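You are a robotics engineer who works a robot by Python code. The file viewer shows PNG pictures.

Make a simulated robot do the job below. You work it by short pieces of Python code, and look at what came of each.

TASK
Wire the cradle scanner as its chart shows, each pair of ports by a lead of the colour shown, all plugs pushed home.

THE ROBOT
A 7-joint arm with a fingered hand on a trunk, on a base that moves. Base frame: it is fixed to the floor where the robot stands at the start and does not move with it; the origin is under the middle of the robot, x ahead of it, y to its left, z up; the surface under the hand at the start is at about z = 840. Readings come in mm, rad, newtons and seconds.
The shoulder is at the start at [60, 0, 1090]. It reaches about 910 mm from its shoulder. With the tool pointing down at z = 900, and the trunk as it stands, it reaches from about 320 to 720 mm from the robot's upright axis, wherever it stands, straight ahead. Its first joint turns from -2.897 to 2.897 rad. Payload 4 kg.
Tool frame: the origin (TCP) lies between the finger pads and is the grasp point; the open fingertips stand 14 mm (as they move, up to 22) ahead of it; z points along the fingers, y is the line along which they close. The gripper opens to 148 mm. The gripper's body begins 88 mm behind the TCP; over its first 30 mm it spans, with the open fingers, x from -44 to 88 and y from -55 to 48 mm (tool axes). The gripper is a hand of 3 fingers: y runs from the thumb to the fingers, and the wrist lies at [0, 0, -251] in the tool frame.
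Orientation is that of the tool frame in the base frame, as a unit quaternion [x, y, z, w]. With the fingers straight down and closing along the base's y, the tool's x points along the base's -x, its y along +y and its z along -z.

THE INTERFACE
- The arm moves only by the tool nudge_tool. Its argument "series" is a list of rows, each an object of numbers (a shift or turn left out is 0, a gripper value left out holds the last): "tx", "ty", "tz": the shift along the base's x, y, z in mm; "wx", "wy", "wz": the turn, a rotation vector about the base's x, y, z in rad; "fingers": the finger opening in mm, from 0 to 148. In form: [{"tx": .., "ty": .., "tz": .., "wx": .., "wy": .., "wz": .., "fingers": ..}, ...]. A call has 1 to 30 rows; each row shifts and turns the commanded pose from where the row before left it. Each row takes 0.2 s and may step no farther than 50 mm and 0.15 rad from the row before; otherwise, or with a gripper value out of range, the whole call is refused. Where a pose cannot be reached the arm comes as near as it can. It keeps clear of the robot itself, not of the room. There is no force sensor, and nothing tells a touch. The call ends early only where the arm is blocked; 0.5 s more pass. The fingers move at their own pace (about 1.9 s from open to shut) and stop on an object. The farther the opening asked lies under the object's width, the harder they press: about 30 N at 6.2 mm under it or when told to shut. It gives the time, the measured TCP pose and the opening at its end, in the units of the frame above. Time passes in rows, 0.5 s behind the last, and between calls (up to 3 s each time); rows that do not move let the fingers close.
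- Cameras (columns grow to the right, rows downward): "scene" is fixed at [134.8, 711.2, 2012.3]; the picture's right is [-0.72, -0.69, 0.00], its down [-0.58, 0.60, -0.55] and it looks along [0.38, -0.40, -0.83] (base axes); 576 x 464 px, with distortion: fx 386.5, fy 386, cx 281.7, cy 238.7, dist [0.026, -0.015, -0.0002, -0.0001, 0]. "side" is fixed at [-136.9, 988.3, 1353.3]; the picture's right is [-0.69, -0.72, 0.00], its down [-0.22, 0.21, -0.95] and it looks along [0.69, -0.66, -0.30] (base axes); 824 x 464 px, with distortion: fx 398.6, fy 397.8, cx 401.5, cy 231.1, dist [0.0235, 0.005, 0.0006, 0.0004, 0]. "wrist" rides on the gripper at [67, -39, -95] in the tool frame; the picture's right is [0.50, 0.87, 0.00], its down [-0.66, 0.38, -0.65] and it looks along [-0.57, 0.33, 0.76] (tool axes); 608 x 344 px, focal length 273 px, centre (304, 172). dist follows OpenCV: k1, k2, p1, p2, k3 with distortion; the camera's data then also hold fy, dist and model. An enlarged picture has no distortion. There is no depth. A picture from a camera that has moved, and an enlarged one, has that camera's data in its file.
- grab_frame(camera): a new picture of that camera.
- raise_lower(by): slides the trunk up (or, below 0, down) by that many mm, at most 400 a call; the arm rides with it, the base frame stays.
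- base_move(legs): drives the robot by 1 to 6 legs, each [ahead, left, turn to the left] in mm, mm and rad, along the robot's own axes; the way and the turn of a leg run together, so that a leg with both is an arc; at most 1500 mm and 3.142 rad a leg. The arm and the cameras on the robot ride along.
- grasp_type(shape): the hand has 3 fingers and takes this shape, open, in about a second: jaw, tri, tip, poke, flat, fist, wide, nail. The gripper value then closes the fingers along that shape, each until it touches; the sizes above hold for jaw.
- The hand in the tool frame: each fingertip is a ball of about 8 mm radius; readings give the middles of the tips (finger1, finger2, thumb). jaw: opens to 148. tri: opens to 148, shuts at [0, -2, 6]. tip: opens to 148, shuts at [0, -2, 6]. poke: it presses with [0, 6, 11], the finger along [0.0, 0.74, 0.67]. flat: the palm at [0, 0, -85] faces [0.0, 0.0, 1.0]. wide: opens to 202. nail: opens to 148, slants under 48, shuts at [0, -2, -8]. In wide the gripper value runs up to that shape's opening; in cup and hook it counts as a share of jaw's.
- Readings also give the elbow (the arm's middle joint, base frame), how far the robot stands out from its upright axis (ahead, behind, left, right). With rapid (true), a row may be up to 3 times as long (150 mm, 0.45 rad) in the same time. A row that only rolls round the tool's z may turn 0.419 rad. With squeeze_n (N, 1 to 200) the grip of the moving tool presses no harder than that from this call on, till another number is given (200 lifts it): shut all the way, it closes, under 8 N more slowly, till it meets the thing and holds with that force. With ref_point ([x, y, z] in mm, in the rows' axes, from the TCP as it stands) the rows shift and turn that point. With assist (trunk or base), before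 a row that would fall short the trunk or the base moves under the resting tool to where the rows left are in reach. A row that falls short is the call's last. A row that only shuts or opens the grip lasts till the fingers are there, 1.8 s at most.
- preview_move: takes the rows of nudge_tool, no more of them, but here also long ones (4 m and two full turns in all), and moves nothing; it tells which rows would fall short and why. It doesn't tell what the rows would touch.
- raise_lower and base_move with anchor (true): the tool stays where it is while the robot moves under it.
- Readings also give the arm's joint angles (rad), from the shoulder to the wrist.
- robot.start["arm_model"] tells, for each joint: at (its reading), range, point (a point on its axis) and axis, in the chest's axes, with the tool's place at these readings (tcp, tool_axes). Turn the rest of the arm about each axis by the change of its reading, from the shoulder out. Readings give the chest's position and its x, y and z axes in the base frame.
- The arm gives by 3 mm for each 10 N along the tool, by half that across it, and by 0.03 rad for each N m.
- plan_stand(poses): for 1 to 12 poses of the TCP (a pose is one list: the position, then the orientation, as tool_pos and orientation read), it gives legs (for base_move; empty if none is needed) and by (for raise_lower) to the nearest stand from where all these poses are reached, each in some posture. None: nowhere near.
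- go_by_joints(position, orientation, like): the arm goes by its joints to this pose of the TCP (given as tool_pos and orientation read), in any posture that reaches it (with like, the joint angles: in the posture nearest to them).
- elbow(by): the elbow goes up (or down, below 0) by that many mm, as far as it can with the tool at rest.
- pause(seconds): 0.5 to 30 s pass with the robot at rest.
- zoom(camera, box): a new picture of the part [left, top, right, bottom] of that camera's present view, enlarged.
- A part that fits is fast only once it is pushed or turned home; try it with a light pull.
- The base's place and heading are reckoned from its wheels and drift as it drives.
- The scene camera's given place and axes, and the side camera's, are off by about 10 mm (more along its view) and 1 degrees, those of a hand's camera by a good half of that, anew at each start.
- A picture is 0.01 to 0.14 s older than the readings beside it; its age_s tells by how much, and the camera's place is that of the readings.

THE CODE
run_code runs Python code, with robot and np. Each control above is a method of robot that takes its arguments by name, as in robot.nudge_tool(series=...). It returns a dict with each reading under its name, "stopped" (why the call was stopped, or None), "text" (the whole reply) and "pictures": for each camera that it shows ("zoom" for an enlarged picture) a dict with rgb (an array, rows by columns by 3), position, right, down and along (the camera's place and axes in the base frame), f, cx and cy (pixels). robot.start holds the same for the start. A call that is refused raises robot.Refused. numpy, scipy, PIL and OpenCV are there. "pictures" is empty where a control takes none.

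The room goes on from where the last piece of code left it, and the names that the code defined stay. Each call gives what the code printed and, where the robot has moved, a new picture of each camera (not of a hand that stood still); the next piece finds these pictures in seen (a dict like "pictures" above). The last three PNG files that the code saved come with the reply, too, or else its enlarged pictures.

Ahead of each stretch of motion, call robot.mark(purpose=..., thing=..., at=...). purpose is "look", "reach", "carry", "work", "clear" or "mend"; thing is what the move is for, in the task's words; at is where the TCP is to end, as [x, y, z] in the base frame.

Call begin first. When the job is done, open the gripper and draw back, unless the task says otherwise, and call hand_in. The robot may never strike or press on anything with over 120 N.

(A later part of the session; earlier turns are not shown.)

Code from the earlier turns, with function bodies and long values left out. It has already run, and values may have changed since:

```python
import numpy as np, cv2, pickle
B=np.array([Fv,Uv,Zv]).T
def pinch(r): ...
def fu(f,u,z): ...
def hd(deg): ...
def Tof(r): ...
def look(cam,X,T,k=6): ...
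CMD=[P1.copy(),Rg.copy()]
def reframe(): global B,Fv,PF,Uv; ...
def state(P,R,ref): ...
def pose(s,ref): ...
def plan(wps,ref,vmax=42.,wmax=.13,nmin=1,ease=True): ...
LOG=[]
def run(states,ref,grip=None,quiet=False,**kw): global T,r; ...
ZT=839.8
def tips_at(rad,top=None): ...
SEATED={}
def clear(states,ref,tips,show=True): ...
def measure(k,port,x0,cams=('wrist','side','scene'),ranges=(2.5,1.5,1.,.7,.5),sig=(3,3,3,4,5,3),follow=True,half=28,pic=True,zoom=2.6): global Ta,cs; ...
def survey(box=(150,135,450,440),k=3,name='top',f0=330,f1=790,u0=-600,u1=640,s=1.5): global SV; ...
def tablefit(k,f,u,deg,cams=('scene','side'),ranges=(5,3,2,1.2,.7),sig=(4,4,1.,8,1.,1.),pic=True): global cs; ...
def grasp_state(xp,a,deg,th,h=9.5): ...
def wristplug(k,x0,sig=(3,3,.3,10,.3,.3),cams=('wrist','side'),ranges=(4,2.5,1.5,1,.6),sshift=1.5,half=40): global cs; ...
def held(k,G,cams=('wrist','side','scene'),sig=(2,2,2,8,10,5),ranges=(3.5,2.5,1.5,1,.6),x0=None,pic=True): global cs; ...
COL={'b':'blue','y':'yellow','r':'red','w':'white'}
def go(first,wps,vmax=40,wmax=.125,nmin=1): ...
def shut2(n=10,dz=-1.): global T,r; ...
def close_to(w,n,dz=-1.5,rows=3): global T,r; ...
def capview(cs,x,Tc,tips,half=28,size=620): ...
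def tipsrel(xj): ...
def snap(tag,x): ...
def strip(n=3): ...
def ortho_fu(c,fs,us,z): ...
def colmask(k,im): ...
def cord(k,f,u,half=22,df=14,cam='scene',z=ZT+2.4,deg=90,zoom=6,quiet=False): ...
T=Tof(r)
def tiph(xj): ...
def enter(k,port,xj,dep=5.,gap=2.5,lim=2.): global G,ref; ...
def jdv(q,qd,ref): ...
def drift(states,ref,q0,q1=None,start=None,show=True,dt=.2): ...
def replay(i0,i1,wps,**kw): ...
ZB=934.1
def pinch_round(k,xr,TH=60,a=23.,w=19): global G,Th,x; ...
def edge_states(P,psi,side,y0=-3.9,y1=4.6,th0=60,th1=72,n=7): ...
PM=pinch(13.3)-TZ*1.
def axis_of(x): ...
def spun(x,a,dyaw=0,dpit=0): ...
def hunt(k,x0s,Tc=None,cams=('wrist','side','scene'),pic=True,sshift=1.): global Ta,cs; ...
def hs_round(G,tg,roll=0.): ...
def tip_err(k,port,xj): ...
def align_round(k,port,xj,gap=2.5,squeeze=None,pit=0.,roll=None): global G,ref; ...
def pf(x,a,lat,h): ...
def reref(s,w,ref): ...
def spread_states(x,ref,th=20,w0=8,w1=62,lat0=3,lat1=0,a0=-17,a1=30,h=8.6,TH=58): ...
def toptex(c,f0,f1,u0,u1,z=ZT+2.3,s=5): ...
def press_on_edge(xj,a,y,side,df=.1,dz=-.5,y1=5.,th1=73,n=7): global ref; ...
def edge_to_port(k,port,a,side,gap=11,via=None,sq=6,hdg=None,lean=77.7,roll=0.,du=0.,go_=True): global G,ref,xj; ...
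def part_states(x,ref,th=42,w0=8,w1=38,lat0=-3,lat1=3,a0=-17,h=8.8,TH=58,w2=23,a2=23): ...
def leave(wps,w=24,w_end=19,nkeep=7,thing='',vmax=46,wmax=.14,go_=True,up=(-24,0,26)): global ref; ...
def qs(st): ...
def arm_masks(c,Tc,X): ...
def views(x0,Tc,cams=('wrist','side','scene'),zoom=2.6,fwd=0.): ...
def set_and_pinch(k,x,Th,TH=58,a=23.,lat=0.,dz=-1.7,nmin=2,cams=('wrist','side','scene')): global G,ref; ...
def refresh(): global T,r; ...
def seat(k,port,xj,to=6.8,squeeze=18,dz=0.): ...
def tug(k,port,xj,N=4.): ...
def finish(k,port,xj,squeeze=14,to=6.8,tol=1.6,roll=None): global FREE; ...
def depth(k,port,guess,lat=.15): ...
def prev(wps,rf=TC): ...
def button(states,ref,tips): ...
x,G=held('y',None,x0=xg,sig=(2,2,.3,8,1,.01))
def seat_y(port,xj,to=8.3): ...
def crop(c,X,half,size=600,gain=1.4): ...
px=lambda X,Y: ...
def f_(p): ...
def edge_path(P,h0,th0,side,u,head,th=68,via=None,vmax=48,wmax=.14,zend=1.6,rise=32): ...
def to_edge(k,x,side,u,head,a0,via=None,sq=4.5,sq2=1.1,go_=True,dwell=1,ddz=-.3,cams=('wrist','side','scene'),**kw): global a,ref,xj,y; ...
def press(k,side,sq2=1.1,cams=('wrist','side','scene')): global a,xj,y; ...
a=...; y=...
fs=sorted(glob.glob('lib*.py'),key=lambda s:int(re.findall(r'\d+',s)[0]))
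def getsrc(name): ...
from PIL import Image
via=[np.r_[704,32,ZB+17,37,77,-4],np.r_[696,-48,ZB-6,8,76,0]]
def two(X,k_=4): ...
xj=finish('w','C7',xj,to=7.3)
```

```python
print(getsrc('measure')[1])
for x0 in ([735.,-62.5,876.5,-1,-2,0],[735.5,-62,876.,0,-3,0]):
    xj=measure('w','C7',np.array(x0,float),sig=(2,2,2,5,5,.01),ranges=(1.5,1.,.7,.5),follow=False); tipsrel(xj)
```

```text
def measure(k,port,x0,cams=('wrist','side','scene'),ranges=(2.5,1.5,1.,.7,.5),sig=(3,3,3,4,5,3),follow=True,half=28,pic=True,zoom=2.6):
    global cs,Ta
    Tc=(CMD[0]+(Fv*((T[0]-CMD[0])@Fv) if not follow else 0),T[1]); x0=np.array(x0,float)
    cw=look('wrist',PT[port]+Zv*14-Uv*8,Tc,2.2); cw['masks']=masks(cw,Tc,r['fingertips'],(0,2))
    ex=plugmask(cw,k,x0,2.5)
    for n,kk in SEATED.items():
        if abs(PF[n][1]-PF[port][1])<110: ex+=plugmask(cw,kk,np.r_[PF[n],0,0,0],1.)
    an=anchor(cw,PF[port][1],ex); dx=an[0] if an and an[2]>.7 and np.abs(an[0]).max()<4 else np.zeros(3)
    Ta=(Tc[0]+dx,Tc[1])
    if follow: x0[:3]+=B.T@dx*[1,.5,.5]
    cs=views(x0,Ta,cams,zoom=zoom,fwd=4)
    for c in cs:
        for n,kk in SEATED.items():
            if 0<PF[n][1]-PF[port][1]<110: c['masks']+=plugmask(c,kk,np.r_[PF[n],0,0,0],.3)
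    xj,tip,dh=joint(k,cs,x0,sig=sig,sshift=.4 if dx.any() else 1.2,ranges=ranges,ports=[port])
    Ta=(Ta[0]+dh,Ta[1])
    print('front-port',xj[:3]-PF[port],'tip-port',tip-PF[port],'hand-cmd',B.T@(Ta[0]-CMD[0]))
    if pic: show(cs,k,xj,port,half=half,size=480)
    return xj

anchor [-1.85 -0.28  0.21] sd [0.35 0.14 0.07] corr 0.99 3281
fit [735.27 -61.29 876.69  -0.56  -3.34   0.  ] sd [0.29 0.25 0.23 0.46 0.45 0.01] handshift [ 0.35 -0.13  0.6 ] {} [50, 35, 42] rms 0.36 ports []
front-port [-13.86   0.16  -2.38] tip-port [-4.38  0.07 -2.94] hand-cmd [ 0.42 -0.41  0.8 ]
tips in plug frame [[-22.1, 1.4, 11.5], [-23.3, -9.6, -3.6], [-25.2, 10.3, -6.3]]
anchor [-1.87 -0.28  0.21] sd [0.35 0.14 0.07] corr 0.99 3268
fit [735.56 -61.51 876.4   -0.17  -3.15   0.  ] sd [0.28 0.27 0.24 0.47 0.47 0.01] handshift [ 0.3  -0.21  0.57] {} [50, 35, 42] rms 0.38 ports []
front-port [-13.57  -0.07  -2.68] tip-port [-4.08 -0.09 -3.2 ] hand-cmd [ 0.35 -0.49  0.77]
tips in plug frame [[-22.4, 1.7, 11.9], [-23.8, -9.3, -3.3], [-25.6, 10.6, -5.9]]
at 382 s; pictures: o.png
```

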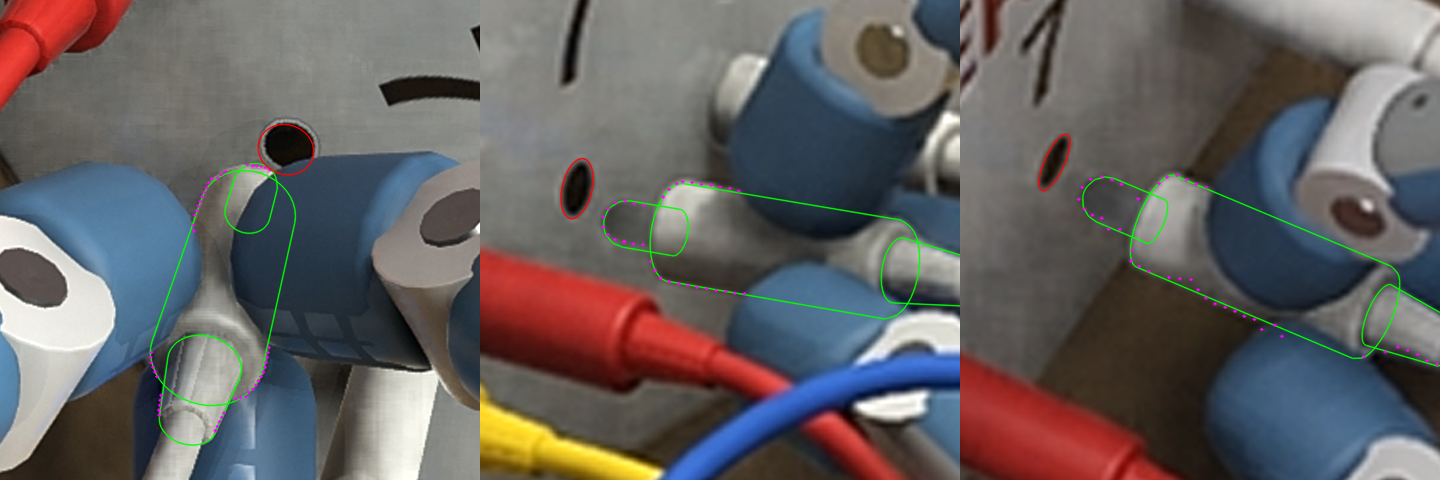

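```python
xj=np.array([735.4,-61.4,876.55,-.4,-3.2,0])
xj=finish('w','C7',xj,to=7.3); print(xj-np.r_[PF['C7'],0,0,0])
```

```text
t 383.4 cmd [737.13 -61.45 879.08   6.27  82.01   0.  ] meas-cmd [ 0.66 -1.38 -0.52  0.14 -0.25  0.05] w 9.3 tips [[9.7, 4.5, 5.3], [-9.0, 6.0, 5.0], [-1.1, -12.5, 5.6]] q [ 0.76  1.16  0.58  2.   -0.74 -1.01  0.69] trunk 65.0
anchor [-0.52 -0.91  0.39] sd [0.39 0.15 0.06] corr 0.99 3087
fit [736.28 -61.38 879.21   1.37   0.69   0.  ] sd [0.26 0.24 0.21 0.44 0.4  0.01] handshift [ 0.11 -0.21  0.13] {} [54, 37, 45] rms 0.29 ports []
front-port [-12.85   0.07   0.13] tip-port [-3.35  0.3   0.25] hand-cmd [-0.41 -1.12  0.52]
tips in plug frame [[-21.9, 1.3, 11.6], [-23.7, -9.6, -3.7], [-25.2, 10.4, -6.1]]
t 385.5 cmd [756.43 -61.6  879.     6.27  82.01   0.  ] meas-cmd [-5.81 -1.21  0.09  0.14 -0.25  0.05] w 10.5 tips [[9.3, 3.6, 4.5], [-9.6, 4.3, 4.5], [-1.1, -12.5, 5.6]] q [ 0.74  1.18  0.59  1.95 -0.73 -0.98  0.7 ] trunk 65.0
anchor [-0.49 -0.49  0.6 ] sd [0.5  0.2  0.07] corr 0.99 2390
fit [749.1  -61.42 879.07   0.66   0.35   0.  ] sd [0.37 0.13 0.13 0.71 0.76 0.01] handshift [ 0.05 -0.28  0.12] {} [50, 20, 29] rms 0.40 ports []
front-port [-0.03  0.03 -0.01] tip-port [9.47 0.14 0.05] hand-cmd [-6.24 -0.77  0.72]
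tips in plug frame [[-21.5, 1.6, 10.9], [-22.8, -8.6, -5.0], [-23.8, 10.2, -6.1]]
t 386.2 cmd [748.5  -61.6  879.     6.27  82.01   0.  ] meas-cmd [-0.28 -1.83  1.25 -0.01 -0.13  0.04] w 10.3 tips [[8.7, 3.4, 5.5], [-8.6, 5.8, 4.6], [-0.3, -11.3, 4.0]] q [ 0.74  1.18  0.59  1.96 -0.73 -0.99  0.7 ] trunk 65.0
anchor [ 0.99 -0.12  0.52] sd [0.51 0.2  0.06] corr 0.99 2459
fit [749.17 -61.41 879.08   0.42   0.51   0.  ] sd [0.37 0.13 0.12 0.73 0.77 0.01] handshift [ 0.04 -0.34  0.13] {} [41, 20, 26] rms 0.37 ports []
front-port [0.04 0.04 0.  ] tip-port [9.54 0.11 0.09] hand-cmd [ 0.75 -0.46  0.65]
tips in plug frame [[-21.6, 1.8, 10.1], [-23.4, -9.2, -3.4], [-26.1, 9.6, -4.6]]
pull N 3.9
[0.04 0.04 0.   0.42 0.51 0.  ]
at 386 s; pictures: scene, wrist, side, o1.png, o2.png, o.png
```

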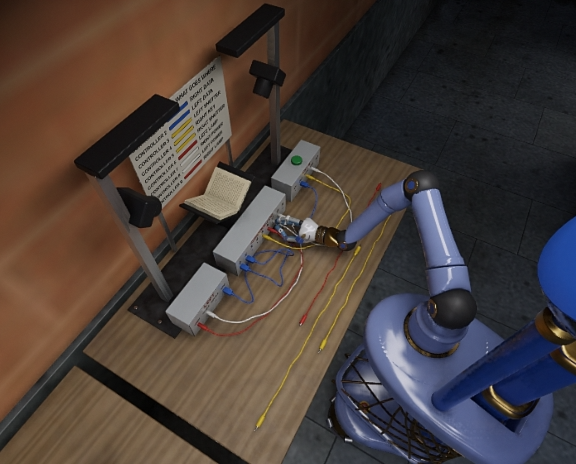

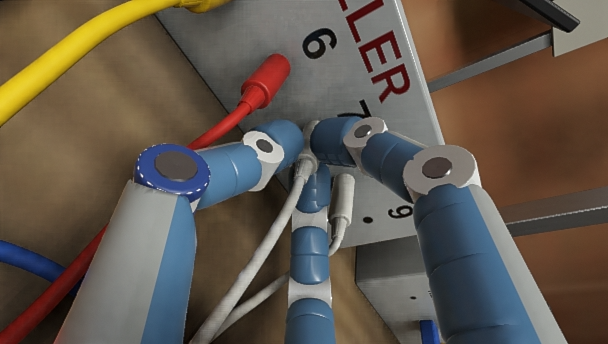

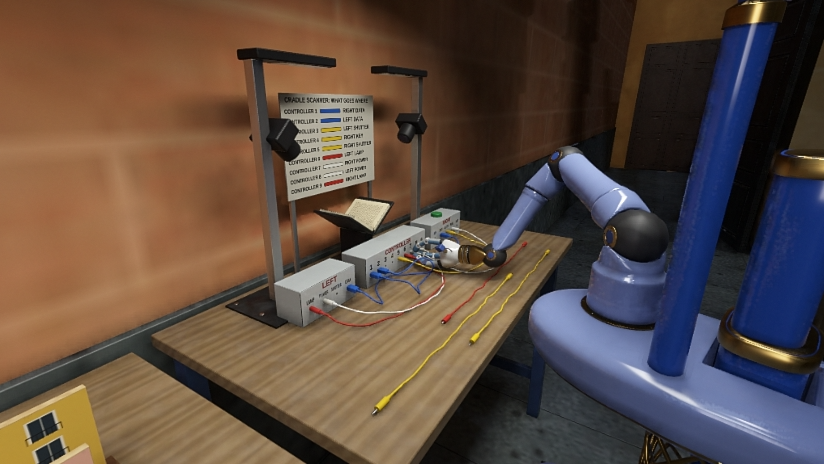

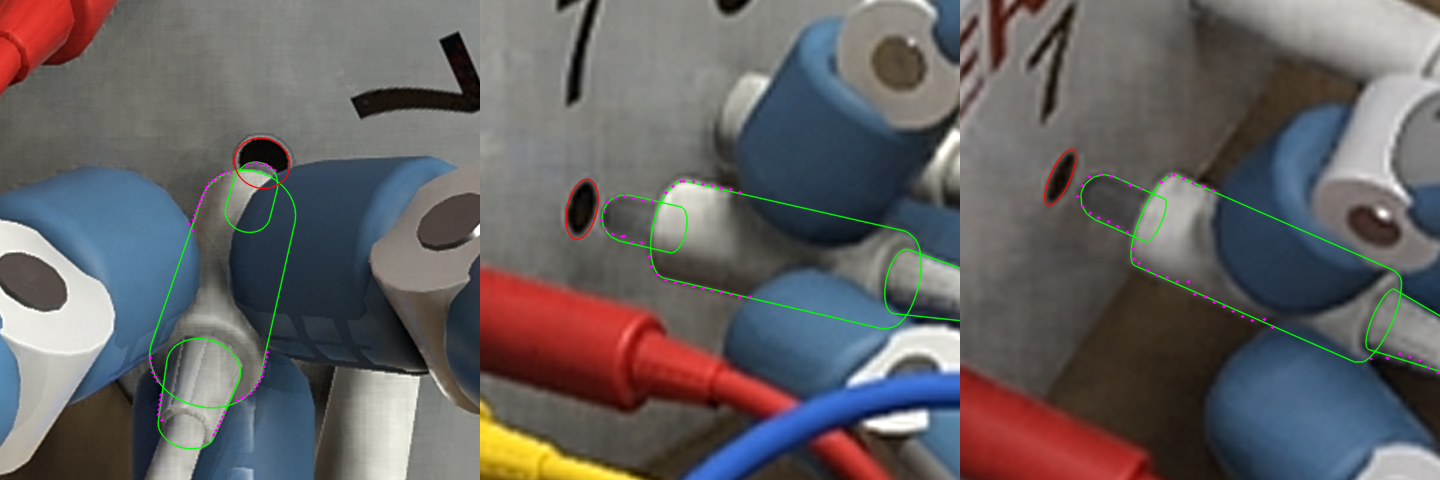

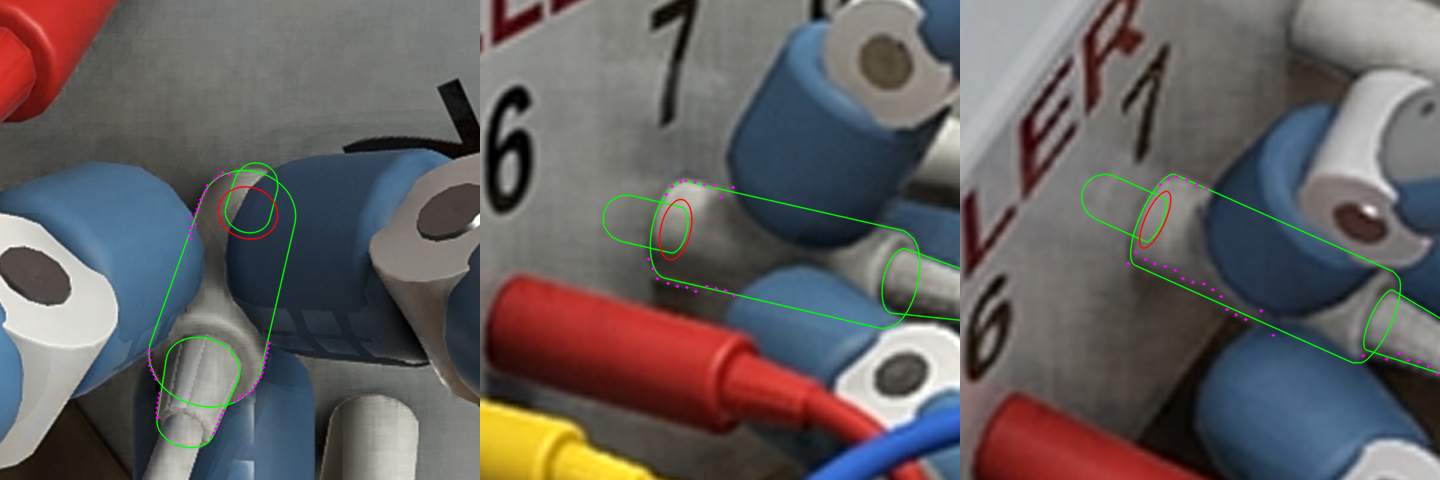

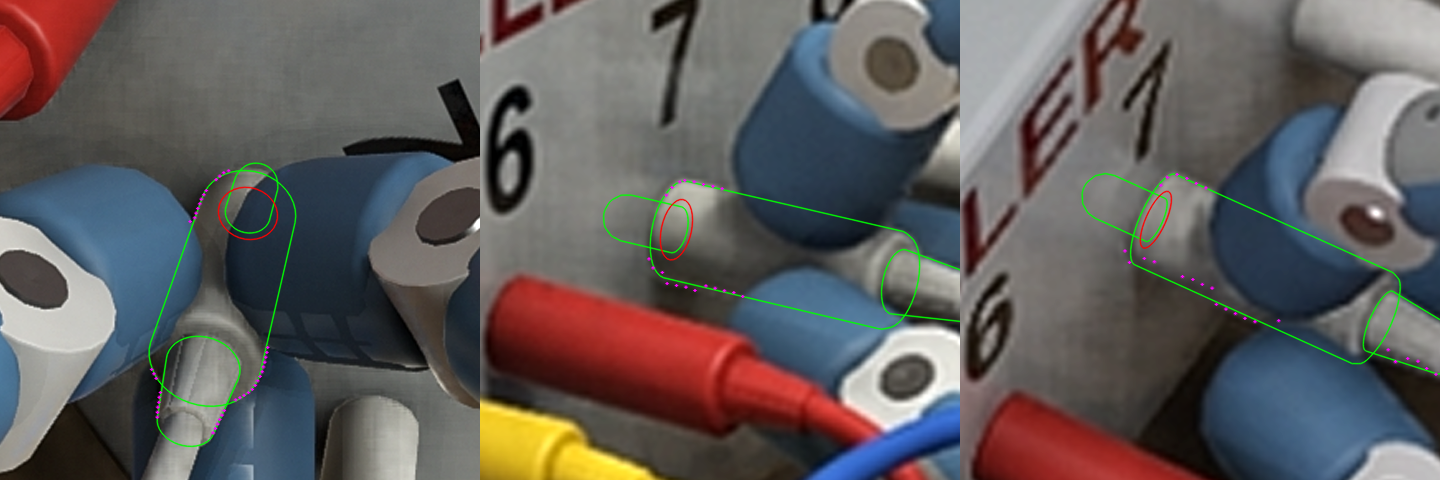

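```python
SEATED['C7']='w'
import dis
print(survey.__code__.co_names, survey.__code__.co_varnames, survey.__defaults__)
survey()
```

```text
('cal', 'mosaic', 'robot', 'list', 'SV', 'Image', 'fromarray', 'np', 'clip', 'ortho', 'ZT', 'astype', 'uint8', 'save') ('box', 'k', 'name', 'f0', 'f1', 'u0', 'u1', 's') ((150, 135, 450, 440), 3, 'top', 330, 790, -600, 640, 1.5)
at 386 s; pictures: top.png
```

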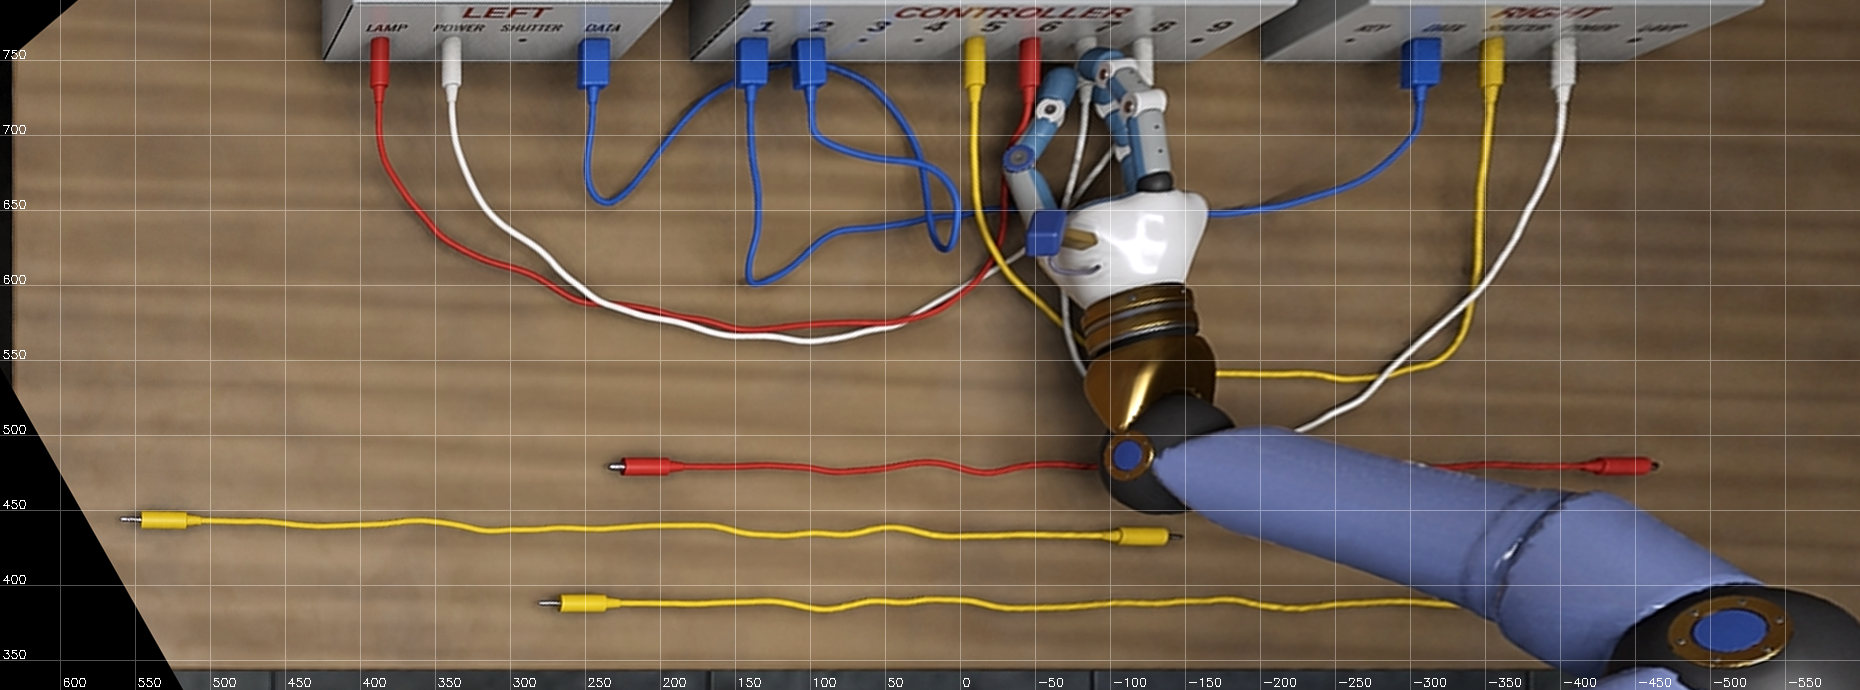

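```python
k='r'; xr=tablefit('r',479,-458,-90); xr[2]=ZT+5.8; xr[4:]=0; print(xr)
TH=55
gs=grasp_state(xr,22.5,xr[3],TH,7.4); print(gs)
ref=pinch(8+19/2); s=state(*CMD,ref); print(s)
wps=[np.r_[s[0]-50,s[1]-12,s[2]+48,s[3]-5,74,0],np.r_[590,-260,945,-42,62,0],gs+[8,14,36,6,2,0],gs+[0,0,13,0,0,0]]
st=leave(wps,thing='red plug',w=16,go_=False,up=(-22,-1,9))
print(len(st)); print(np.array(st)); qs(st); clear(st[2:],ref,tips_at(16))
```

```text
fit [ 479.16 -454.46  845.24  -89.76   -0.58   -0.01] sd [0.19 0.57 0.37 0.54 0.74 1.  ] handshift [0. 0. 0.] {} [57, 37] rms 0.21 ports []
[ 479.16 -454.46  845.6   -89.76    0.      0.  ]
[ 479.07 -431.96  847.2   -89.76   55.      0.  ]
[724.89 -60.93 870.49   6.27  82.01   0.  ]
18
[[ 724.89  -60.93  870.49    6.27   82.01    0.  ]
 [ 724.89  -60.93  870.49    6.27   82.01    0.  ]
 [ 712.57  -61.26  874.23    6.27   80.4     0.  ]
 [ 690.78  -64.67  895.06    5.13   76.9     0.  ]
 [ 667.39  -79.46  922.56   -0.91   72.78    0.  ]
 [ 649.96 -108.65  931.25   -8.26   69.86    0.  ]
 [ 636.17 -142.62  936.92  -15.84   67.59    0.  ]
 [ 623.45 -178.06  940.88  -23.52   65.67    0.  ]
 [ 610.53 -213.52  943.52  -31.25   63.99    0.  ]
 [ 596.21 -247.68  944.87  -39.02   62.51    0.  ]
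 [ 578.79 -279.62  943.69  -46.84   61.28    0.  ]
 [ 558.76 -311.59  937.21  -54.7    60.37    0.  ]
 [ 537.68 -343.17  926.73  -62.58   59.62    0.  ]
 [ 516.77 -373.58  913.1   -70.45   58.87    0.  ]
 [ 497.6  -401.53  896.59  -78.31   57.95    0.  ]
 [ 485.5  -420.63  880.26  -84.79   56.75    0.  ]
 [ 480.34 -429.58  865.86  -88.54   55.5     0.  ]
 [ 479.07 -431.96  860.2   -89.76   55.      0.  ]]
[[  6.27  82.01   0.74   1.18   0.59   1.96  -0.73  -1.     0.69   0.  ]
 [  6.27  80.4    0.76   1.14   0.59   2.02  -0.72  -0.99   0.69   0.  ]
 [ -0.91  72.78   0.82   0.85   0.63   2.25  -0.46  -0.91   0.68   0.  ]
 [-15.84  67.59   0.83   0.7    0.61   2.31  -0.15  -0.87   0.68   0.  ]
 [-31.25  63.99   0.8    0.62   0.55   2.27   0.14  -0.81   0.65   0.  ]
 [-46.84  61.28   0.75   0.6    0.46   2.2    0.45  -0.77   0.59   0.  ]
 [-62.58  59.62   0.72   0.65   0.37   2.1    0.71  -0.8    0.53   0.  ]
 [-78.31  57.95   0.7    0.77   0.29   1.94   0.96  -0.83   0.46   0.  ]
 [-88.54  55.5    0.69   0.88   0.27   1.78   1.16  -0.85   0.38   0.  ]
 [-89.76  55.     0.69   0.89   0.26   1.76   1.19  -0.85   0.36   0.  ]]
clearance {'C6': (10.3, 'tip2', 0), 'C8': (5.9, 'dist1', 0), 'C7': (1.5, 'tip1', 0), 'table': (12.8, 'dist1', 15)}
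at 386 s; pictures: o.png
```

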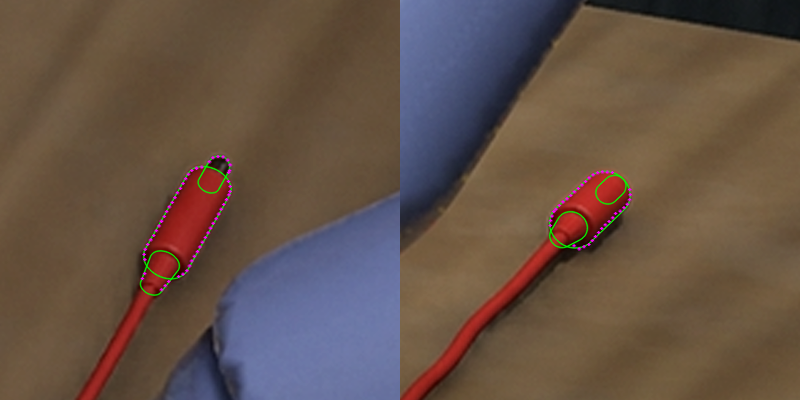

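```python
st=leave(wps,thing='red plug',w=16,up=(-22,-1,9))
x,Th=wristplug(k,xr,sig=(1,1,.2,3,.3,.01),cams=('wrist','side','scene')); print(x, B.T@(Th[0]-CMD[0]))
```

```text
t 390.7 cmd [ 479.07 -431.96  860.2   -89.76   55.      0.  ] meas-cmd [ 1.35  0.4  -1.01 -0.19 -0.21 -0.19] w 16.4 tips [[15.0, 9.0, 6.3], [-15.0, 7.7, 6.7], [-0.1, -17.0, 5.3]] q [ 0.67  0.89  0.25  1.76  1.21 -0.84  0.36] trunk 65.0
fit [ 479.02 -454.55  845.55  -89.88   -0.01    0.  ] sd [0.25 0.68 0.18 0.28 0.27 0.01] handshift [-0.01  1.18 -0.03] {} [98, 29, 2] rms 0.26 ports []
hand-cmd [ 0.68  1.36 -0.54] tips in plug frame [[-8.6, 0.5, 35.4], [-23.7, -13.4, 13.4], [-24.4, 15.4, 14.6]]
[ 479.02 -454.55  845.55  -89.88   -0.01    0.  ] [ 0.68  1.36 -0.54]
at 391 s; pictures: scene, wrist, side, o.png
```

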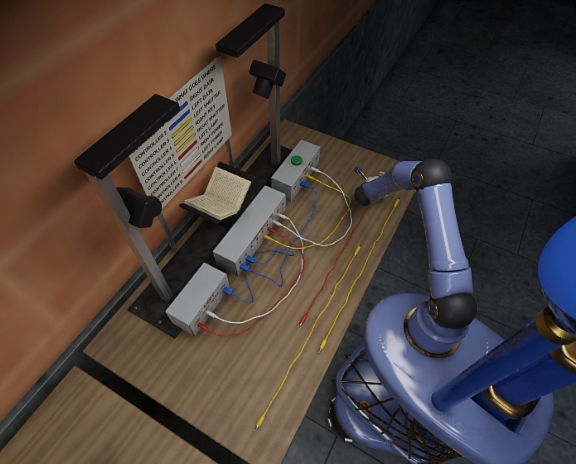

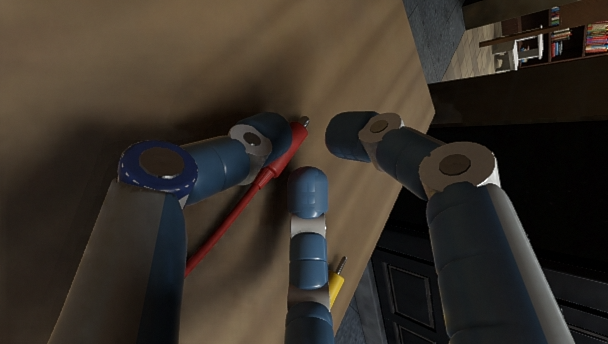

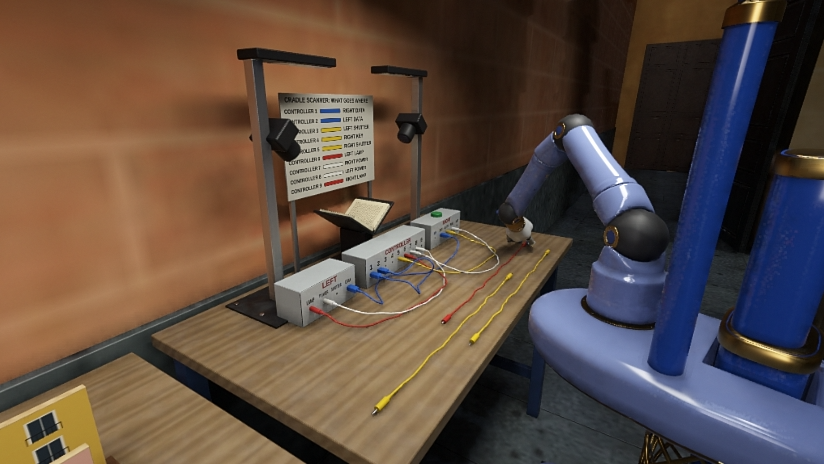

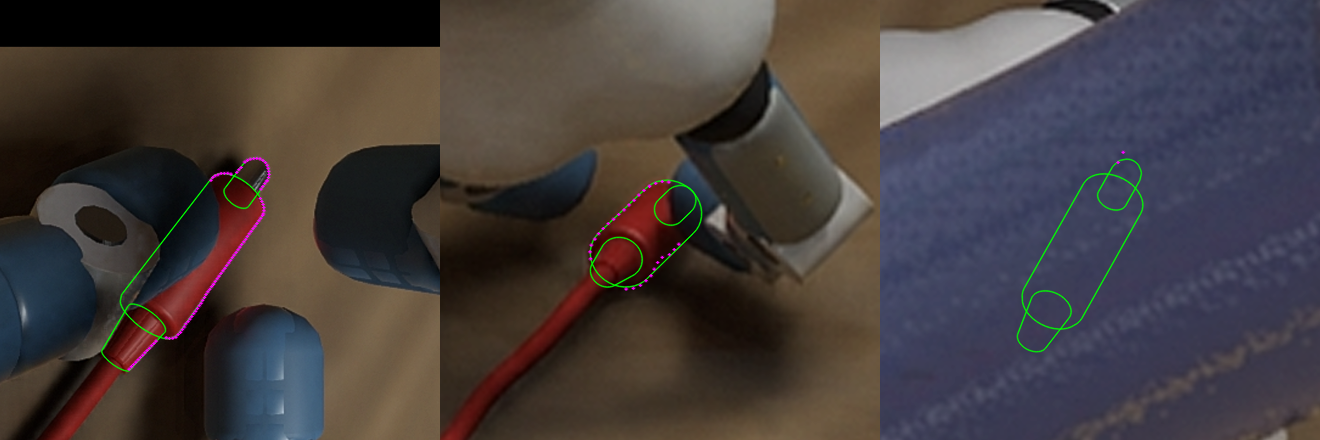

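```python
src37='''
def set_and_pinch(k,x,Th,TH=58,a=23.,lat=0.,dz=-1.7,nmin=2,cams=('wrist','side','scene'),w=19):
    """tips down to the table on both sides of the plug, and shut them gently, in one go"""
    global ref,G
    ref=pinch(17.5); off=np.r_[B.T@(Th[0]-CMD[0]),0,0,0]; xg=x.copy(); xg[4:]=0; xg[2]=ZT+5.8
    gs=grasp_state(xg,a,xg[3],TH,7.4)-off*.8; gs[:3]+=lat*(B.T@hd(xg[3]+90)); s=state(*CMD,ref)
    st=plan(([gs+[0,0,5,0,0,0]] if s[2]-gs[2]>9 else [])+[gs],ref,vmax=10,nmin=nmin); n=len(st)
    st+=[gs+[0,0,dz*.5,0,0,0],gs+[0,0,dz,0,0,0],gs+[0,0,dz,0,0,0]]
    robot.mark(purpose='reach',thing='%s plug'%COL[k],at=list(pose(st[-1],ref)[0]))
    run(st,ref,grip=lambda i,m:w if i<n else 9.5,squeeze_n=3)
    x,G=held(k,None,x0=xg,sig=(2,2,.5,8,6,.01),cams=cams)
    return x
'''
open('lib37.py','w').write(src37); exec(src37); fs.append('lib37.py')
x=set_and_pinch(k,x,Th,TH=55,a=22.5,dz=-2,nmin=4,cams=('wrist','side'),w=22.5); print(x)
```

```text
t 392.5 cmd [ 478.43 -433.13  845.63  -89.88   55.      0.  ] meas-cmd [ 2.27  0.98  2.46  0.07 -0.13 -0.16] w 10.6 tips [[9.0, 5.5, 4.4], [-11.1, 8.8, 5.9], [-0.4, -12.3, 6.5]] q [ 0.68  0.93  0.26  1.74  1.18 -0.85  0.38] trunk 65.0
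fit [ 479.93 -454.67  845.61  -87.21   -0.24   -0.  ] sd [0.67 0.92 0.41 0.58 0.74 0.01] handshift [ 0.02  0.15 -0.18] {} [84, 6] rms 0.21 ports []
change [ 0.91 -0.12  0.01  2.68 -0.24 -0.  ] tips in plug frame [[-12.5, 0.1, 17.7], [-20.8, -12.5, 4.0], [-20.0, 11.1, 2.5]]
[ 479.93 -454.67  845.61  -87.21   -0.24   -0.  ]
at 393 s; pictures: scene, wrist, side, o.png
```

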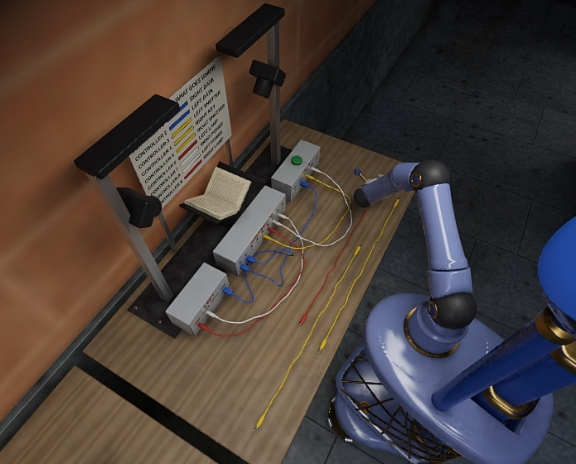

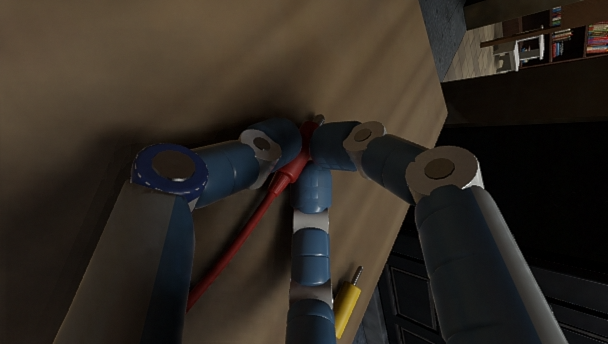

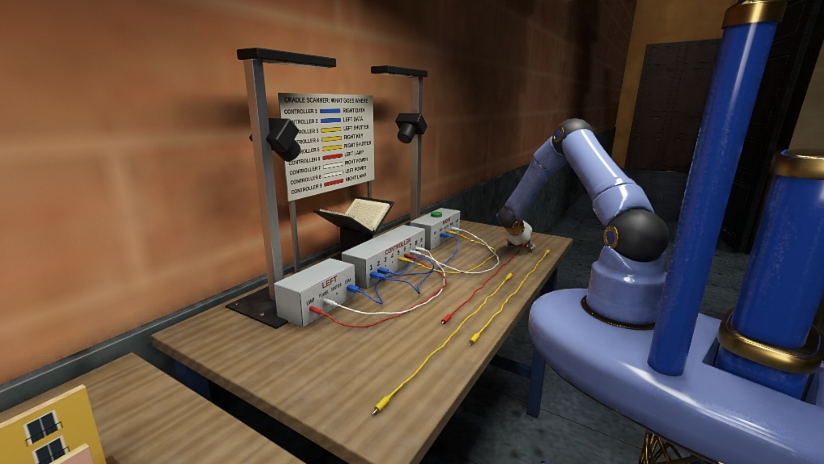

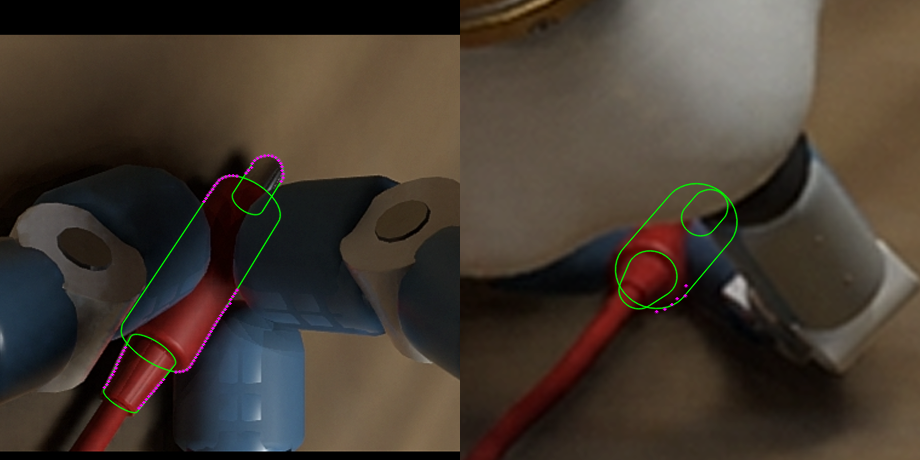

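```python
src38='''
def edge_path(P,h0,th0,side,u,head,th=68,via=None,vmax=48,wmax=.14,zend=2.8,rise=32,fend=748.4):
    end=np.r_[fend,u,ZB+5.8+zend,head,th,-side*14]
    t1=.12; a_=np.r_[P[:2]+(end[:2]-P[:2])*t1,P[2]+rise,h0+(head-h0)*.15,th0+(th-th0)*.35,0]
    d=end[:2]-P[:2]; b_=np.r_[end[:2]-d/d[0]*28,ZB+16.5,head+(h0-head)*.12,th,-side*10]
    return plan([a_]+(via or [])+[b_,end],ref,vmax=vmax,wmax=wmax)
'''
open('lib38.py','w').write(src38); exec(src38); fs.append('lib38.py')
st=to_edge(k,x,-1,-420,-57,20.4,go_=False,th=68)
print(np.array(st)); qs(st); clear(st[2:],ref,tips_at(10)); print(button(st,ref,tips_at(10)))
for L_ in LOG[-40:]:
    print(state(L_[0],L_[1],PM).round(1), L_[2]['opening'] if 'opening' in L_[2] else list(L_[2].keys())[:5])
```

```text
[[ 478.42 -431.86  845.25  -89.88   55.      0.  ]
 [ 486.5  -431.5   855.74  -88.54   56.49    0.  ]
 [ 509.89 -430.47  876.92  -85.08   59.47    0.  ]
 [ 550.91 -428.67  899.25  -80.     62.2     0.79]
 [ 594.14 -426.77  917.58  -75.18   64.33    2.43]
 [ 638.55 -424.82  933.23  -70.36   66.09    4.56]
 [ 684.06 -422.83  945.67  -65.33   67.46    7.23]
 [ 723.05 -421.11  950.53  -60.59   68.     10.26]
 [ 742.81 -420.25  945.52  -57.83   68.     13.  ]
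 [ 748.4  -420.    942.7   -57.     68.     14.  ]]
[[-89.88  55.     0.68   0.93   0.26   1.74   1.17  -0.86   0.39   0.  ]
 [-88.54  56.49   0.67   0.92   0.25   1.75   1.14  -0.87   0.4    0.  ]
 [-85.08  59.47   0.64   0.9    0.26   1.75   1.1   -0.88   0.4    0.  ]
 [-80.    62.2    0.61   0.89   0.27   1.7    1.04  -0.87   0.38   0.  ]
 [-75.18  64.33   0.59   0.9    0.28   1.64   0.99  -0.84   0.37   0.  ]
 [-70.36  66.09   0.57   0.92   0.3    1.55   0.94  -0.79   0.36   0.  ]
 [-65.33  67.46   0.56   0.96   0.32   1.45   0.88  -0.72   0.36   0.  ]
 [-60.59  68.     0.56   1.01   0.34   1.34   0.82  -0.63   0.38   0.  ]
 [-57.83  68.     0.57   1.05   0.37   1.28   0.75  -0.58   0.42   0.  ]
 [-57.    68.     0.57   1.07   0.38   1.26   0.73  -0.57   0.44   0.  ]]
 [-57.    68.     0.57   1.07   0.38   1.26   0.73  -0.57   0.44   0.  ]]
clearance {'box2': (4.7, 'tip1', 7)}
button (20.0, 'fing2', 9)
20.0
[ 732.7 -324.4  875.6   -4.3   76.     0. ] ['stopped', 'clock', 'tool_pos', 'orientation', 'width']
[ 724.1 -324.4  875.6   -4.3   76.     0. ] ['stopped', 'clock', 'tool_pos', 'orientation', 'width']
[ 581.8 -246.7  870.1  -49.    56.     0. ] ['stopped', 'clock', 'tool_pos', 'orientation', 'width']
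[ 599.  -455.8  855.9  -42.    54.   -18. ] ['stopped', 'clock', 'tool_pos', 'orientation', 'width']
[ 638.6 -519.1  855.2  -42.    57.   -14. ] ['stopped', 'clock', 'tool_pos', 'orientation', 'width']
[ 596.  -335.1  913.3  -15.    67.     0. ] ['stopped', 'clock', 'tool_pos', 'orientation', 'width']
[ 572.8 -408.8  908.     8.    55.    -6. ] ['stopped', 'clock', 'tool_pos', 'orientation', 'width']
[568.7 -46.1 862.5  82.   60.    0. ] ['stopped', 'clock', 'tool_pos', 'orientation', 'width']
[568.3 -45.3 847.3  82.   60.    0. ] ['stopped', 'clock', 'tool_pos', 'orientation', 'width']
[568.3 -45.3 847.6  82.   54.    0. ] ['stopped', 'clock', 'tool_pos', 'orientation', 'width']
[747.   45.1 948.8  56.   68.  -14. ] ['stopped', 'clock', 'tool_pos', 'orientation', 'width']
[749.   43.2 933.   56.   73.  -30. ] ['stopped', 'clock', 'tool_pos', 'orientation', 'width']
[698.3  11.5 872.7  -0.   77.    8. ] ['stopped', 'clock', 'tool_pos', 'orientation', 'width']
[707.4  10.8 873.7   2.2  79.5   8. ] ['stopped', 'clock', 'tool_pos', 'orientation', 'width']
[715.7  11.8 872.8   2.2  79.5   8. ] ['stopped', 'clock', 'tool_pos', 'orientation', 'width']
[732.5  11.8 872.8   2.2  79.5   8. ] ['stopped', 'clock', 'tool_pos', 'orientation', 'width']
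[723.8  11.8 872.8   2.2  79.5   8. ] ['stopped', 'clock', 'tool_pos', 'orientation', 'width']
[ 507.2 -410.1  864.   -72.    46.     0. ] ['stopped', 'clock', 'tool_pos', 'orientation', 'width']
[ 527.3 -403.9  852.2  -67.2   54.     0. ] ['stopped', 'clock', 'tool_pos', 'orientation', 'width']
[ 525.3 -402.8  848.2  -68.2   56.     0. ] ['stopped', 'clock', 'tool_pos', 'orientation', 'width']
[ 748.  -420.2  947.5  -55.    70.    14. ] ['stopped', 'clock', 'tool_pos', 'orientation', 'width']
[ 750.9 -420.7  932.8  -55.    73.    30. ] ['stopped', 'clock', 'tool_pos', 'orientation', 'width']
[ 748.3 -420.7  935.1  -55.    73.    30. ] ['stopped', 'clock', 'tool_pos', 'orientation', 'width']
[ 746.6 -420.7  936.1  -55.    73.    30. ] ['stopped', 'clock', 'tool_pos', 'orientation', 'width']
[ 703.6 -370.3  872.6   -1.    76.     0. ] ['stopped', 'clock', 'tool_pos', 'orientation', 'width']
[ 709.9 -368.7  874.1   -2.3   70.     0. ] ['stopped', 'clock', 'tool_pos', 'orientation', 'width']
[ 729.4 -369.1  875.    -2.3   70.     0. ] ['stopped', 'clock', 'tool_pos', 'orientation', 'width']
[ 721.3 -369.1  875.    -2.3   70.     0. ] ['stopped', 'clock', 'tool_pos', 'orientation', 'width']
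[522.9 150.5 862.5  98.6  50.    0. ] ['stopped', 'clock', 'tool_pos', 'orientation', 'width']
[519.7 151.2 848.4  99.   51.    0. ] ['stopped', 'clock', 'tool_pos', 'orientation', 'width']
[749.9  73.3 944.1  55.   68.  -14. ] ['stopped', 'clock', 'tool_pos', 'orientation', 'width']
[747.8  73.6 932.5  55.   73.  -30. ] ['stopped', 'clock', 'tool_pos', 'orientation', 'width']
[747.8  73.6 935.9  55.   73.  -30. ] ['stopped', 'clock', 'tool_pos', 'orientation', 'width']
[702.7 -61.4 872.6  -1.   76.    0. ] ['stopped', 'clock', 'tool_pos', 'orientation', 'width']
[709.9 -60.6 871.8   5.9  78.8   0. ] ['stopped', 'clock', 'tool_pos', 'orientation', 'width']
[712.  -60.8 872.9   6.3  82.    0. ] ['stopped', 'clock', 'tool_pos', 'orientation', 'width']
[732.1 -61.  872.7   6.3  82.    0. ] ['stopped', 'clock', 'tool_pos', 'orientation', 'width']
[724.2 -61.  872.7   6.3  82.    0. ] ['stopped', 'clock', 'tool_pos', 'orientation', 'width']
[ 479.1 -432.3  862.5  -89.8   55.     0. ] ['stopped', 'clock', 'tool_pos', 'orientation', 'width']
[ 478.4 -433.5  847.9  -89.9   55.     0. ] ['stopped', 'clock', 'tool_pos', 'orientation', 'width']
at 393 s; pictures: none, as the robot has not moved
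```

```python
for i_,L_ in enumerate(LOG):
    s_=state(L_[0],L_[1],PM)
    if s_[2]>925 and s_[0]>735 and abs(s_[5])>10:
        m_=state(*Tof(L_[2]),PM)
        print(i_,s_.round(1),'meas',(m_-s_)[:3].round(1),'w',round(L_[2]['width'],1), [np.round(t_,1).tolist() for t_ in (L_[2]['fingertips'].values() if isinstance(L_[2]['fingertips'],dict) else L_[2]['fingertips'])])
```

```text
89 [749.1 376.  948.   59.   68.  -14. ] meas [ 0.8 -0.9 -0.5] w 13.8 [[10.0, 6.2, 3.8], [-10.1, 7.2, 4.8], [-0.4, -14.3, 5.4]]
90 [751.6 374.3 935.9  59.   73.  -30. ] meas [-1.6 -0.1  3.3] w 14.2 [[10.0, 6.2, 3.8], [-9.8, 8.9, 6.6], [0.4, -13.6, 4.9]]
91 [750.6 374.3 935.1  59.   73.  -30. ] meas [-0.4 -1.4  1.2] w 12.1 [[11.1, 7.3, 4.7], [-11.3, 7.7, 6.2], [0.5, -14.3, 5.9]]
101 [ 748.8 -124.1  948.1  -59.    68.    14. ] meas [ 0.2 -1.   0.2] w 11.7 [[6.7, 4.5, 3.2], [-11.0, 8.3, 5.2], [-0.3, -12.6, 4.5]]
102 [ 751.7 -122.3  934.3  -59.    73.    30. ] meas [-1.1 -0.2  2.6] w 12.9 [[11.0, 6.5, 6.2], [-8.9, 9.3, 5.1], [-0.2, -12.5, 6.1]]
111 [ 748.2 -111.9  948.1  -59.    68.    14. ] meas [1.6 1.1 1.4] w 12.4 [[8.1, 4.9, 4.6], [-12.0, 7.2, 5.4], [-0.3, -13.0, 5.0]]
112 [ 749.2 -110.3  934.4  -59.    73.    30. ] meas [ 0.5 -0.4  1.9] w 12.1 [[11.5, 6.0, 4.9], [-10.7, 8.0, 5.9], [0.0, -12.4, 5.8]]
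119 [748.5 362.2 948.   57.   68.  -14. ] meas [-0.3 -0.5  0.6] w 13.4 [[7.1, 3.9, 3.2], [-10.6, 7.0, 5.9], [-0.1, -14.3, 5.2]]
120 [749.4 360.5 933.8  57.   73.  -30. ] meas [-0.6 -2.3  0.8] w 13.1 [[12.2, 7.1, 4.5], [-9.9, 8.1, 4.9], [0.8, -14.9, 6.3]]
128 [ 748.6 -419.4  948.4  -60.    71.    14. ] meas [-0.7 -1.4  0.2] w 15.5 [[8.8, 5.7, 3.3], [-11.4, 8.2, 5.6], [-0.4, -13.1, 4.9]]
129 [ 750.8 -417.9  934.8  -60.    73.    30. ] meas [-1.1 -0.8  1.4] w 14.7 [[11.8, 7.0, 4.8], [-11.7, 8.9, 4.9], [0.2, -14.1, 5.3]]
145 [747.   45.1 948.8  56.   68.  -14. ] meas [ 1.3 -1.8  2.1] w 12.0 [[6.5, 3.9, 3.1], [-10.5, 6.6, 5.1], [0.4, -14.4, 5.9]]
146 [749.   43.2 933.   56.   73.  -30. ] meas [ 0.5 -1.6  1.9] w 11.2 [[11.7, 7.4, 6.0], [-9.7, 7.7, 5.9], [-0.3, -13.1, 5.3]]
155 [ 748.  -420.2  947.5  -55.    70.    14. ] meas [ 1.3 -0.8  1.9] w 11.0 [[6.0, 4.1, 3.9], [-10.0, 7.2, 4.7], [-0.1, -12.1, 4.4]]
156 [ 750.9 -420.7  932.8  -55.    73.    30. ] meas [-0.2 -0.   4.8] w 11.4 [[9.9, 5.7, 4.6], [-5.7, 10.6, 3.5], [-0.3, -13.9, 7.0]]
157 [ 748.3 -420.7  935.1  -55.    73.    30. ] meas [ 2.5 -0.   1.9] w 11.3 [[9.9, 5.7, 4.6], [-5.9, 9.4, 4.3], [-0.3, -13.9, 7.0]]
158 [ 746.6 -420.7  936.1  -55.    73.    30. ] meas [ 1.8 -1.2  1.1] w 11.3 [[10.9, 5.2, 4.8], [-12.5, 7.6, 5.7], [0.1, -14.3, 5.6]]
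165 [749.9  73.3 944.1  55.   68.  -14. ] meas [ 4.6 -0.3  2.1] w 11.5 [[7.4, 3.5, 3.1], [-9.3, 7.5, 4.9], [0.2, -13.1, 5.5]]
166 [747.8  73.6 932.5  55.   73.  -30. ] meas [ 0.3 -1.6  2.9] w 11.1 [[10.4, 6.4, 4.8], [-10.2, 12.8, 6.1], [0.8, -11.4, 4.8]]
167 [747.8  73.6 935.9  55.   73.  -30. ] meas [ 0.8 -3.7  1.3] w 10.1 [[11.0, 7.0, 5.9], [-10.9, 6.5, 5.6], [0.6, -14.9, 7.3]]
at 393 s; pictures: none, as the robot has not moved
```

```python
src39='''
def press(k,side,sq2=1.1,cams=('wrist','side','scene')):
    global xj,a,y
    st,Pt=press_on_edge(xj,a,y,side,df=-.4 if side>0 else -.9,y1=4.6); print('Pt',Pt,'raw end',st[-1])
    d=np.r_[np.clip(st[-1][0],747.6,749.2)-st[-1][0],side*1.8,np.clip(st[-1][2],933.8,935.2)-st[-1][2],0,0,0]
    st=[s_+d*i/(len(st)-1) for i,s_ in enumerate(st)]; Pt[1]+=side*1.2
    robot.mark(purpose='work',thing='%s plug, pressed on the edge up between the fingertips'%COL[k],at=list(pose(st[-1],ref)[0]))
    run(st,ref,squeeze_n=sq2)
    x0=np.r_[Pt+[0,0,1.2],xj[3],0,0]; x0[:3]+=a*axis_of(x0)
    xj,a,y,n=hunt(k,[spun(x0,a,dy,p) for dy,p in ((0,-3),(-4,3),(0,4),(4,3),(0,11))],cams=cams,Tc=(T[0]*.7+CMD[0]*.3,T[1]))
    return True
'''
open('lib39.py','w').write(src39); exec(src39); fs.append('lib39.py')
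ok=to_edge(k,x,-1,-420,-57,20.4,th=69); print(ok,xj,a,y)
```

```text
t 395.2 cmd [ 748.4 -420.   942.7  -57.    69.    14. ] meas-cmd [ 1.53 -2.3   0.8   0.21  0.01 -0.15] w 10.4 tips [[6.7, 4.1, 4.0], [-11.3, 7.2, 6.0], [-0.4, -12.3, 6.5]] q [ 0.56  1.08  0.36  1.25  0.71 -0.57  0.46] trunk 65.0
fit [ 763.02 -441.12  946.87  -57.64   13.72   -0.  ] sd [0.56 0.97 1.   1.11 2.59 0.01] handshift [1.2  0.56 0.03] {} [66, 0, 8] rms 0.24 ports []
tips in plug frame [[-14.7, -3.8, 16.4], [-21.5, -11.9, 1.4], [-20.3, 9.9, 6.2]] a 20.9 y -3.9 hand-cmd [ 2.29 -1.04  0.59]
P [ 752.14 -423.94  941.91]
Pt [ 747.84 -423.94  939.4 ] raw end [ 746.86 -419.49  935.04  -57.     73.     30.  ]
t 396.8 cmd [ 747.6  -421.29  935.04  -57.     73.     30.  ] meas-cmd [ 0.05 -0.52  1.27 -0.13  0.08 -0.33] w 10.4 tips [[10.6, 5.4, 4.6], [-11.3, 8.1, 5.7], [-0.4, -12.3, 6.5]] q [ 0.68  1.15  0.52  1.31  0.4  -0.71  0.85] trunk 65.0
fit [ 756.79 -441.06  943.09  -58.6    10.52   -0.  ] sd [0.69 0.97 1.04 0.44 1.7  0.01] handshift [ 0.11  0.05 -0.05] {} [78, 0, 3] rms 0.15 ports []
tips in plug frame [[-14.3, -5.8, 11.4], [-22.1, -8.9, -9.0], [-20.2, 11.7, 1.4]] a 21.1 y 4.0 hand-cmd [ 0.16 -0.28  0.85]
True [ 756.79 -441.06  943.09  -58.6    10.52    0.  ] 21.129031383003518 4.018469514868625
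at 397 s; pictures: scene, wrist, side, o1.png, o.png
```

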